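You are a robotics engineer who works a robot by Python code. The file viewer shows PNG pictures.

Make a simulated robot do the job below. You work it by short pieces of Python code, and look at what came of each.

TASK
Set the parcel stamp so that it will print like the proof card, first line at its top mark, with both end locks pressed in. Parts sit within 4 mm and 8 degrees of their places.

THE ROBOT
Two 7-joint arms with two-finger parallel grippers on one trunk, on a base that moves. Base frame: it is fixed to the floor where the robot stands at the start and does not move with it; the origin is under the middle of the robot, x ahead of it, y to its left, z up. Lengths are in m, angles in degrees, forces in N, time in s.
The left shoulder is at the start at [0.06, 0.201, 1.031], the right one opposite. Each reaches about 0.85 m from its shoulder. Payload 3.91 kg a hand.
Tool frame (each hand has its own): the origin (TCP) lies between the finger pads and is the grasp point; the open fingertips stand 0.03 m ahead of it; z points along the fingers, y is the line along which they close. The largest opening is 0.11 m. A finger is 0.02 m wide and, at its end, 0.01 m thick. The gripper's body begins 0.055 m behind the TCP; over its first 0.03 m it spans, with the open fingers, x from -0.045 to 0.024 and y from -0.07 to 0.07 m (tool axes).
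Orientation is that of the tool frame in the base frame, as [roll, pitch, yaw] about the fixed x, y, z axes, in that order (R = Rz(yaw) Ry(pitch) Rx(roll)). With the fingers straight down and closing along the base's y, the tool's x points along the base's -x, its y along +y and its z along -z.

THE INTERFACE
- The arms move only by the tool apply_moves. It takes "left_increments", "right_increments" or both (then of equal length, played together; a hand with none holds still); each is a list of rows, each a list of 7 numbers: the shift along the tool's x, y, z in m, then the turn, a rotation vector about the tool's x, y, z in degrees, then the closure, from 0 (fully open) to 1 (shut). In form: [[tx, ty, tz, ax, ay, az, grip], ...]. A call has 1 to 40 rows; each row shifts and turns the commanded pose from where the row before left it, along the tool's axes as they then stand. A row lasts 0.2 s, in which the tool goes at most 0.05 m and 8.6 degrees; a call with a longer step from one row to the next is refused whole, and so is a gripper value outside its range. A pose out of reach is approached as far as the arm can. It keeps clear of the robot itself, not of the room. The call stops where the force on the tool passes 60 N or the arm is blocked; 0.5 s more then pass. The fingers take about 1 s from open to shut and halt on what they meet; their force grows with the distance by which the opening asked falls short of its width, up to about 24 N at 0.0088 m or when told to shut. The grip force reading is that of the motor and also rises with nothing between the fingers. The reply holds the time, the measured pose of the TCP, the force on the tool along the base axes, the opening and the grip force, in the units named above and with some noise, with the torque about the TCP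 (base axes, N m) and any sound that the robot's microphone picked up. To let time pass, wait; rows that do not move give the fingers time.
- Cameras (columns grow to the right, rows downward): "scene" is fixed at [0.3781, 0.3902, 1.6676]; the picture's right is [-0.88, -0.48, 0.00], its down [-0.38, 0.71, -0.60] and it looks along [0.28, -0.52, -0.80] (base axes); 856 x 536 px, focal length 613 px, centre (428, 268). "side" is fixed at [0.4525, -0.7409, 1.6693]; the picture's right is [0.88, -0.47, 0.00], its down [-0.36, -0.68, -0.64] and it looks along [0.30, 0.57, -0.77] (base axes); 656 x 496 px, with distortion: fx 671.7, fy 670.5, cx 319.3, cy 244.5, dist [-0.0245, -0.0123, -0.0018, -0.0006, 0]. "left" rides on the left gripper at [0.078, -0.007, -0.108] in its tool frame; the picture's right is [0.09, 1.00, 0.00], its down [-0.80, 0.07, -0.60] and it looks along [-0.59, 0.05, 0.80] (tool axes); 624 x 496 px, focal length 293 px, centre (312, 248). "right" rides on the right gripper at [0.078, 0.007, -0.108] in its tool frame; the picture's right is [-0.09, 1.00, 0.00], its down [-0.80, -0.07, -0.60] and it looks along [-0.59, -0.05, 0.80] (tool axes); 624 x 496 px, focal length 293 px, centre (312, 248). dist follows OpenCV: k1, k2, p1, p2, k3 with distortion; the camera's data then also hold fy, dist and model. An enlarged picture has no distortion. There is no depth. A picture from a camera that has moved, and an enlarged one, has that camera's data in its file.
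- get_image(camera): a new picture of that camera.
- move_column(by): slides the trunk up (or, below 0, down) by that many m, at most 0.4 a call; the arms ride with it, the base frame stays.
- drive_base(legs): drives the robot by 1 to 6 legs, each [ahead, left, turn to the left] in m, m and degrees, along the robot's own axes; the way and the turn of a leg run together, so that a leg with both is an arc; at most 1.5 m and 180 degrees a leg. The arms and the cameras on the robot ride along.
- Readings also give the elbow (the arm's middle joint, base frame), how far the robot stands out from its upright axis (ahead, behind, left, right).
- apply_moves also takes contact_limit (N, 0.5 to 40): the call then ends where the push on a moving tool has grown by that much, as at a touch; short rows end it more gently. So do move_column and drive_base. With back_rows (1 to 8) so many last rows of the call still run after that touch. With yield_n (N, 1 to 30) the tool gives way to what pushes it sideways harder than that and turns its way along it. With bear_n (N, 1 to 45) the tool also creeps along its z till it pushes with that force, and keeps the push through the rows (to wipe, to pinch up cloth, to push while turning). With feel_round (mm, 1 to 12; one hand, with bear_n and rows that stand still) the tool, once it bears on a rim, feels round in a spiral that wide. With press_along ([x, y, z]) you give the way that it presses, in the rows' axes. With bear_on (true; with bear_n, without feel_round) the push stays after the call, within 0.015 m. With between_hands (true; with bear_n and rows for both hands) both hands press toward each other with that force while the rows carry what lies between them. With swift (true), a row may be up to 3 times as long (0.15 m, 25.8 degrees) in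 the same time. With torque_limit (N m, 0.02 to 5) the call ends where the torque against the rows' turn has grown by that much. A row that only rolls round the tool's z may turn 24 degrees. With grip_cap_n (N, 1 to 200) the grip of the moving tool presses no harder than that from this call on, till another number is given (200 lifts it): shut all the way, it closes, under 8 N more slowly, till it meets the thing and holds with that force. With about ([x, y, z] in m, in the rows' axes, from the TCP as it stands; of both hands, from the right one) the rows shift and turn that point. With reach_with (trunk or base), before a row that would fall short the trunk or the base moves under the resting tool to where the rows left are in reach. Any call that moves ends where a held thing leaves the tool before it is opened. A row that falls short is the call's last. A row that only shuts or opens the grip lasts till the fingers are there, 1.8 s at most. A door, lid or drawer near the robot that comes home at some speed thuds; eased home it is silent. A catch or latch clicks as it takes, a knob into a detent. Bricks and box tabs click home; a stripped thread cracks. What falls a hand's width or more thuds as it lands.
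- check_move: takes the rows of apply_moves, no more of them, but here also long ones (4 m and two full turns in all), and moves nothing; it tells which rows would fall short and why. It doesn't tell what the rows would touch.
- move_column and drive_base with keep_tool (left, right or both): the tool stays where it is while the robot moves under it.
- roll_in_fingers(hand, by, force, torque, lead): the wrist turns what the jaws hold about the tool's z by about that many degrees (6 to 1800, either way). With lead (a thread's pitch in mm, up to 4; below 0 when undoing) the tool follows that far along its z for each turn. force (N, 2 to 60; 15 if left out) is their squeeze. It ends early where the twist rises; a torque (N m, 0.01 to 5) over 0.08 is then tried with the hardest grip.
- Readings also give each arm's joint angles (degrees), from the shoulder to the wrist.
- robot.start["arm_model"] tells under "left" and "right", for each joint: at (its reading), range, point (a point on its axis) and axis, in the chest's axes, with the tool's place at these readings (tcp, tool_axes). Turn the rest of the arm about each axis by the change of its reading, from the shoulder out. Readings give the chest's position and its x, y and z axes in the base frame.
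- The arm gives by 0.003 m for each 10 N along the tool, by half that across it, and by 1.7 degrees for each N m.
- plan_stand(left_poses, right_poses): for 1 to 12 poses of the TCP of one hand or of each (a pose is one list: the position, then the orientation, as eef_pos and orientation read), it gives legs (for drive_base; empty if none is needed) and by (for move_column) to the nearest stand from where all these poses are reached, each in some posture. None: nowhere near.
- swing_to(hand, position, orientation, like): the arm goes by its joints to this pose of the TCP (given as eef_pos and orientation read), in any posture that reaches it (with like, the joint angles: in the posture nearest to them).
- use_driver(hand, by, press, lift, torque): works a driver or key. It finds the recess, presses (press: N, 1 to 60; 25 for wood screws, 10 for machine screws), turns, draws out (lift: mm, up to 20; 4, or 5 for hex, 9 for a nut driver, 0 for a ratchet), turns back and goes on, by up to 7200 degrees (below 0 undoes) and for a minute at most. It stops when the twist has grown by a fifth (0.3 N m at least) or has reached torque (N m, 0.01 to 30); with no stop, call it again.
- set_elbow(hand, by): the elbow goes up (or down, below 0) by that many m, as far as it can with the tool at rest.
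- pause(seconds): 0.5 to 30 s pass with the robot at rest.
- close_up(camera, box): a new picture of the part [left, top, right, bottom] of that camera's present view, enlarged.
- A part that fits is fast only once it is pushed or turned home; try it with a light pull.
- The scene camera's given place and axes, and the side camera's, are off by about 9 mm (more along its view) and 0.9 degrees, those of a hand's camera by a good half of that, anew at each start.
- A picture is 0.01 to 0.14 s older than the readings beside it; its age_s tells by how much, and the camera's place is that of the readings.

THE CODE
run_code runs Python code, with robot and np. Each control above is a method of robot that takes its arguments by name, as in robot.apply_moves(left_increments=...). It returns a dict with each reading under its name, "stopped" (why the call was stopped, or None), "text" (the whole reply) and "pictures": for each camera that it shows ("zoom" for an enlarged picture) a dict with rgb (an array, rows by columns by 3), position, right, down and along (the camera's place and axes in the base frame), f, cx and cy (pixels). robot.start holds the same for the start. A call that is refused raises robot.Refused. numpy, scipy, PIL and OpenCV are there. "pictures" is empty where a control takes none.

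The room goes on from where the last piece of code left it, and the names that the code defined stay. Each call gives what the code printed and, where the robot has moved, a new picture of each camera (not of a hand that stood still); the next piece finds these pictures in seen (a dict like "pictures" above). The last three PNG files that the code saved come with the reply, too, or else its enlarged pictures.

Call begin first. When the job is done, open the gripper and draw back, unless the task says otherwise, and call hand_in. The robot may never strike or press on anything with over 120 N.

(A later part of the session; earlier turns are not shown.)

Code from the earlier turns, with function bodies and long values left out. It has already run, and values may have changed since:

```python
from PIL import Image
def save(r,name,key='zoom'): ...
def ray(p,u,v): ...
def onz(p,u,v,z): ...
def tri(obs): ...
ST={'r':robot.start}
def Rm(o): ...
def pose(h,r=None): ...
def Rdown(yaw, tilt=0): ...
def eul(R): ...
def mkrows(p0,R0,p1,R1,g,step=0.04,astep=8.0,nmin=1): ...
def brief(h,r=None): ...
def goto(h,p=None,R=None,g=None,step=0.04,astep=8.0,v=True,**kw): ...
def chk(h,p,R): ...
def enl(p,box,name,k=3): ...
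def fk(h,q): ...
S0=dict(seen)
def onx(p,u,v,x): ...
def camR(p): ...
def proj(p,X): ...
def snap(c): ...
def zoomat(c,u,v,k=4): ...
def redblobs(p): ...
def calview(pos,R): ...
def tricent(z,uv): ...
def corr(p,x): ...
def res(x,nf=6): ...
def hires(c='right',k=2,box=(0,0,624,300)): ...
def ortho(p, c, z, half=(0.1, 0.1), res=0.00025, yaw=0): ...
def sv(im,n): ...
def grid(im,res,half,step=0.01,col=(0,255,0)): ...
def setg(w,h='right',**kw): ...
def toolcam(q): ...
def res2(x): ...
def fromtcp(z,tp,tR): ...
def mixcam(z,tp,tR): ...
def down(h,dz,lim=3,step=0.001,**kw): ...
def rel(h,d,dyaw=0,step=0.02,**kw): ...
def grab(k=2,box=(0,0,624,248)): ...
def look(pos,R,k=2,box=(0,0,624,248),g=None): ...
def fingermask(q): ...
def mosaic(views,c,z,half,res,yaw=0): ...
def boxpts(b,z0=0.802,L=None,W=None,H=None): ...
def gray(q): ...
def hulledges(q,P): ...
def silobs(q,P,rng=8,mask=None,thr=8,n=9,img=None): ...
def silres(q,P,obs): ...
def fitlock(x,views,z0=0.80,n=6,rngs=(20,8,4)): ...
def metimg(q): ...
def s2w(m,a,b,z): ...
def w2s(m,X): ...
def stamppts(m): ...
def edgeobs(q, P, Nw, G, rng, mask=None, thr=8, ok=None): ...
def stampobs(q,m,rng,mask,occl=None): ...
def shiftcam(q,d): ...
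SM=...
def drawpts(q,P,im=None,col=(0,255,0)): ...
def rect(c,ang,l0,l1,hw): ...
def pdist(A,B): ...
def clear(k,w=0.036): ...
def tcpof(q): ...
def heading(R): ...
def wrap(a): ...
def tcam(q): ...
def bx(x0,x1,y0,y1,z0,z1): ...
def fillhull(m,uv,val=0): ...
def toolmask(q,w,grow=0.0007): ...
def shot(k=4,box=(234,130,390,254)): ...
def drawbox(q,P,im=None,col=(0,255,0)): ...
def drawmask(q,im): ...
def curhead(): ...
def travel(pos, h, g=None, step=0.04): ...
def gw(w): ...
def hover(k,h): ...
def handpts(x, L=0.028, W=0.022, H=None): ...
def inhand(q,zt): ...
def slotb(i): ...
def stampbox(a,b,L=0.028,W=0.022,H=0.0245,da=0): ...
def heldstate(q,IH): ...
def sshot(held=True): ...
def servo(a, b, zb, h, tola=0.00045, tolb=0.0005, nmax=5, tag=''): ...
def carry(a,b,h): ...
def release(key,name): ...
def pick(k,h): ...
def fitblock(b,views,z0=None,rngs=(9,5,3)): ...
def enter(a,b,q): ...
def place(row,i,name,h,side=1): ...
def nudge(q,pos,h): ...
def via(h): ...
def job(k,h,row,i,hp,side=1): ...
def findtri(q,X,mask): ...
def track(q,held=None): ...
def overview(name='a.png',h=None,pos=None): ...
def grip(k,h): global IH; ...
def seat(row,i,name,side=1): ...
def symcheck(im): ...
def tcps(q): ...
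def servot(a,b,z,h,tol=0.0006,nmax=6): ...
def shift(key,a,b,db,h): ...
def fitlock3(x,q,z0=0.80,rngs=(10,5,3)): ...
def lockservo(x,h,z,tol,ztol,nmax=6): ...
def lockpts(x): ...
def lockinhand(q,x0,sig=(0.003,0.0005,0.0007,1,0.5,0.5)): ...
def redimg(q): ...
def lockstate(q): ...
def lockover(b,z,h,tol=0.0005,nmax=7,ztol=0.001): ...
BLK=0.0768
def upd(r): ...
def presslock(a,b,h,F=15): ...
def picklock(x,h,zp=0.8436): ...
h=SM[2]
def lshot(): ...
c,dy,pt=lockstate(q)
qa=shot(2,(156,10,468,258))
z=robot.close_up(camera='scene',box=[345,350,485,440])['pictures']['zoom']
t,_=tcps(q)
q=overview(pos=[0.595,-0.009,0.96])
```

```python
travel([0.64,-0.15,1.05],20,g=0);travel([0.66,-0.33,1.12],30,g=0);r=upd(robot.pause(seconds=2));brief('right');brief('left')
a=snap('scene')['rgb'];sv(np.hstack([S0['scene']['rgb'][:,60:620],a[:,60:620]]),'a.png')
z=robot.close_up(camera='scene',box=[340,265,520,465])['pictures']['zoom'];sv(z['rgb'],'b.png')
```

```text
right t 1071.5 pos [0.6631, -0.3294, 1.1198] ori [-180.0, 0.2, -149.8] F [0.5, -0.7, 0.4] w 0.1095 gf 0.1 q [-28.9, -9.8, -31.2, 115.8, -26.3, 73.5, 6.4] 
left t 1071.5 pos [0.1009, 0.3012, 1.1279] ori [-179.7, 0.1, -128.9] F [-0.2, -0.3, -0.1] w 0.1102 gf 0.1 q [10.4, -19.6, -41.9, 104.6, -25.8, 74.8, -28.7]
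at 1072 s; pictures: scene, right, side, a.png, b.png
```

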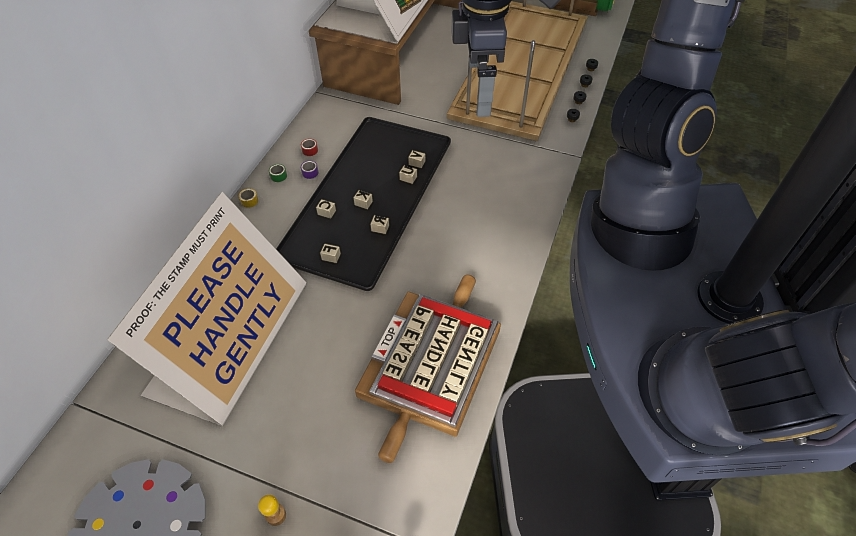

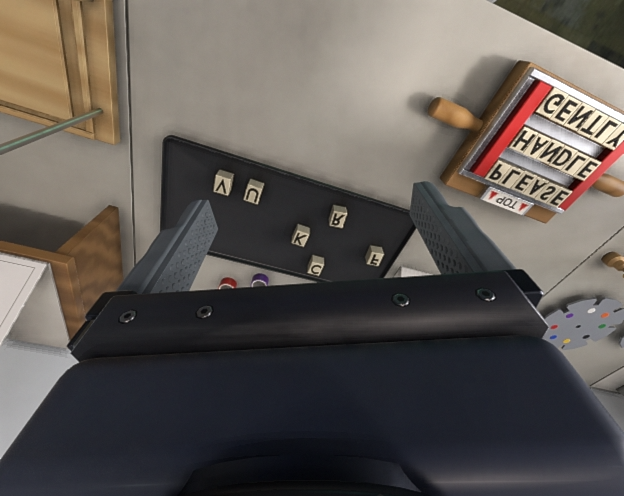

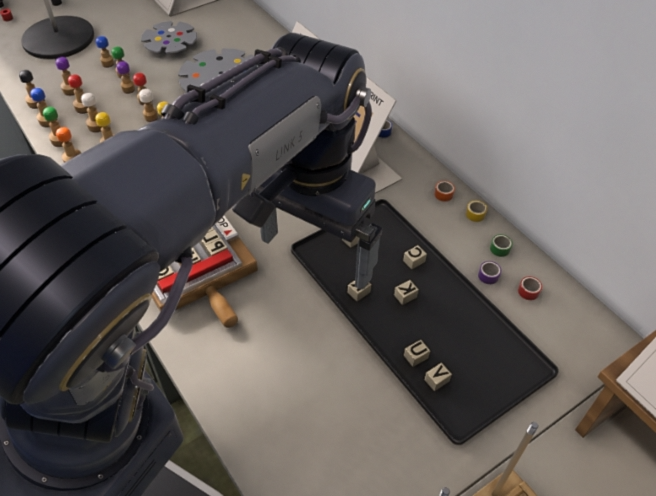

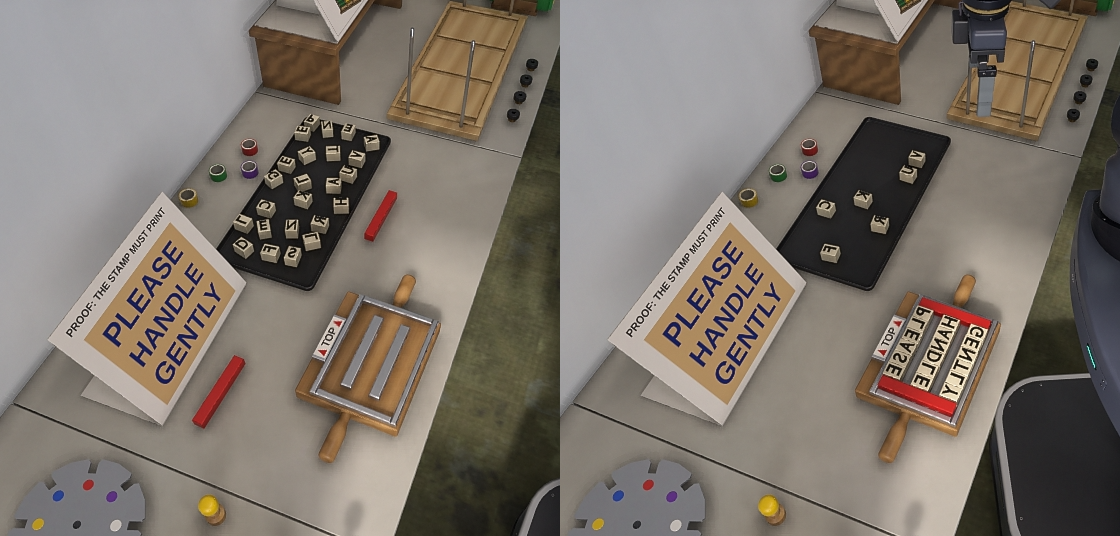

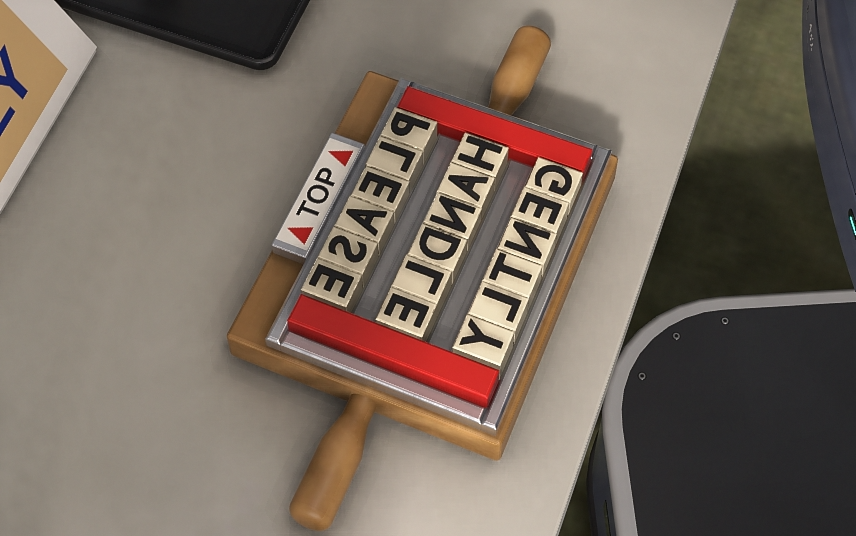

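Request:
hand_in()

```text
Handed in.
```

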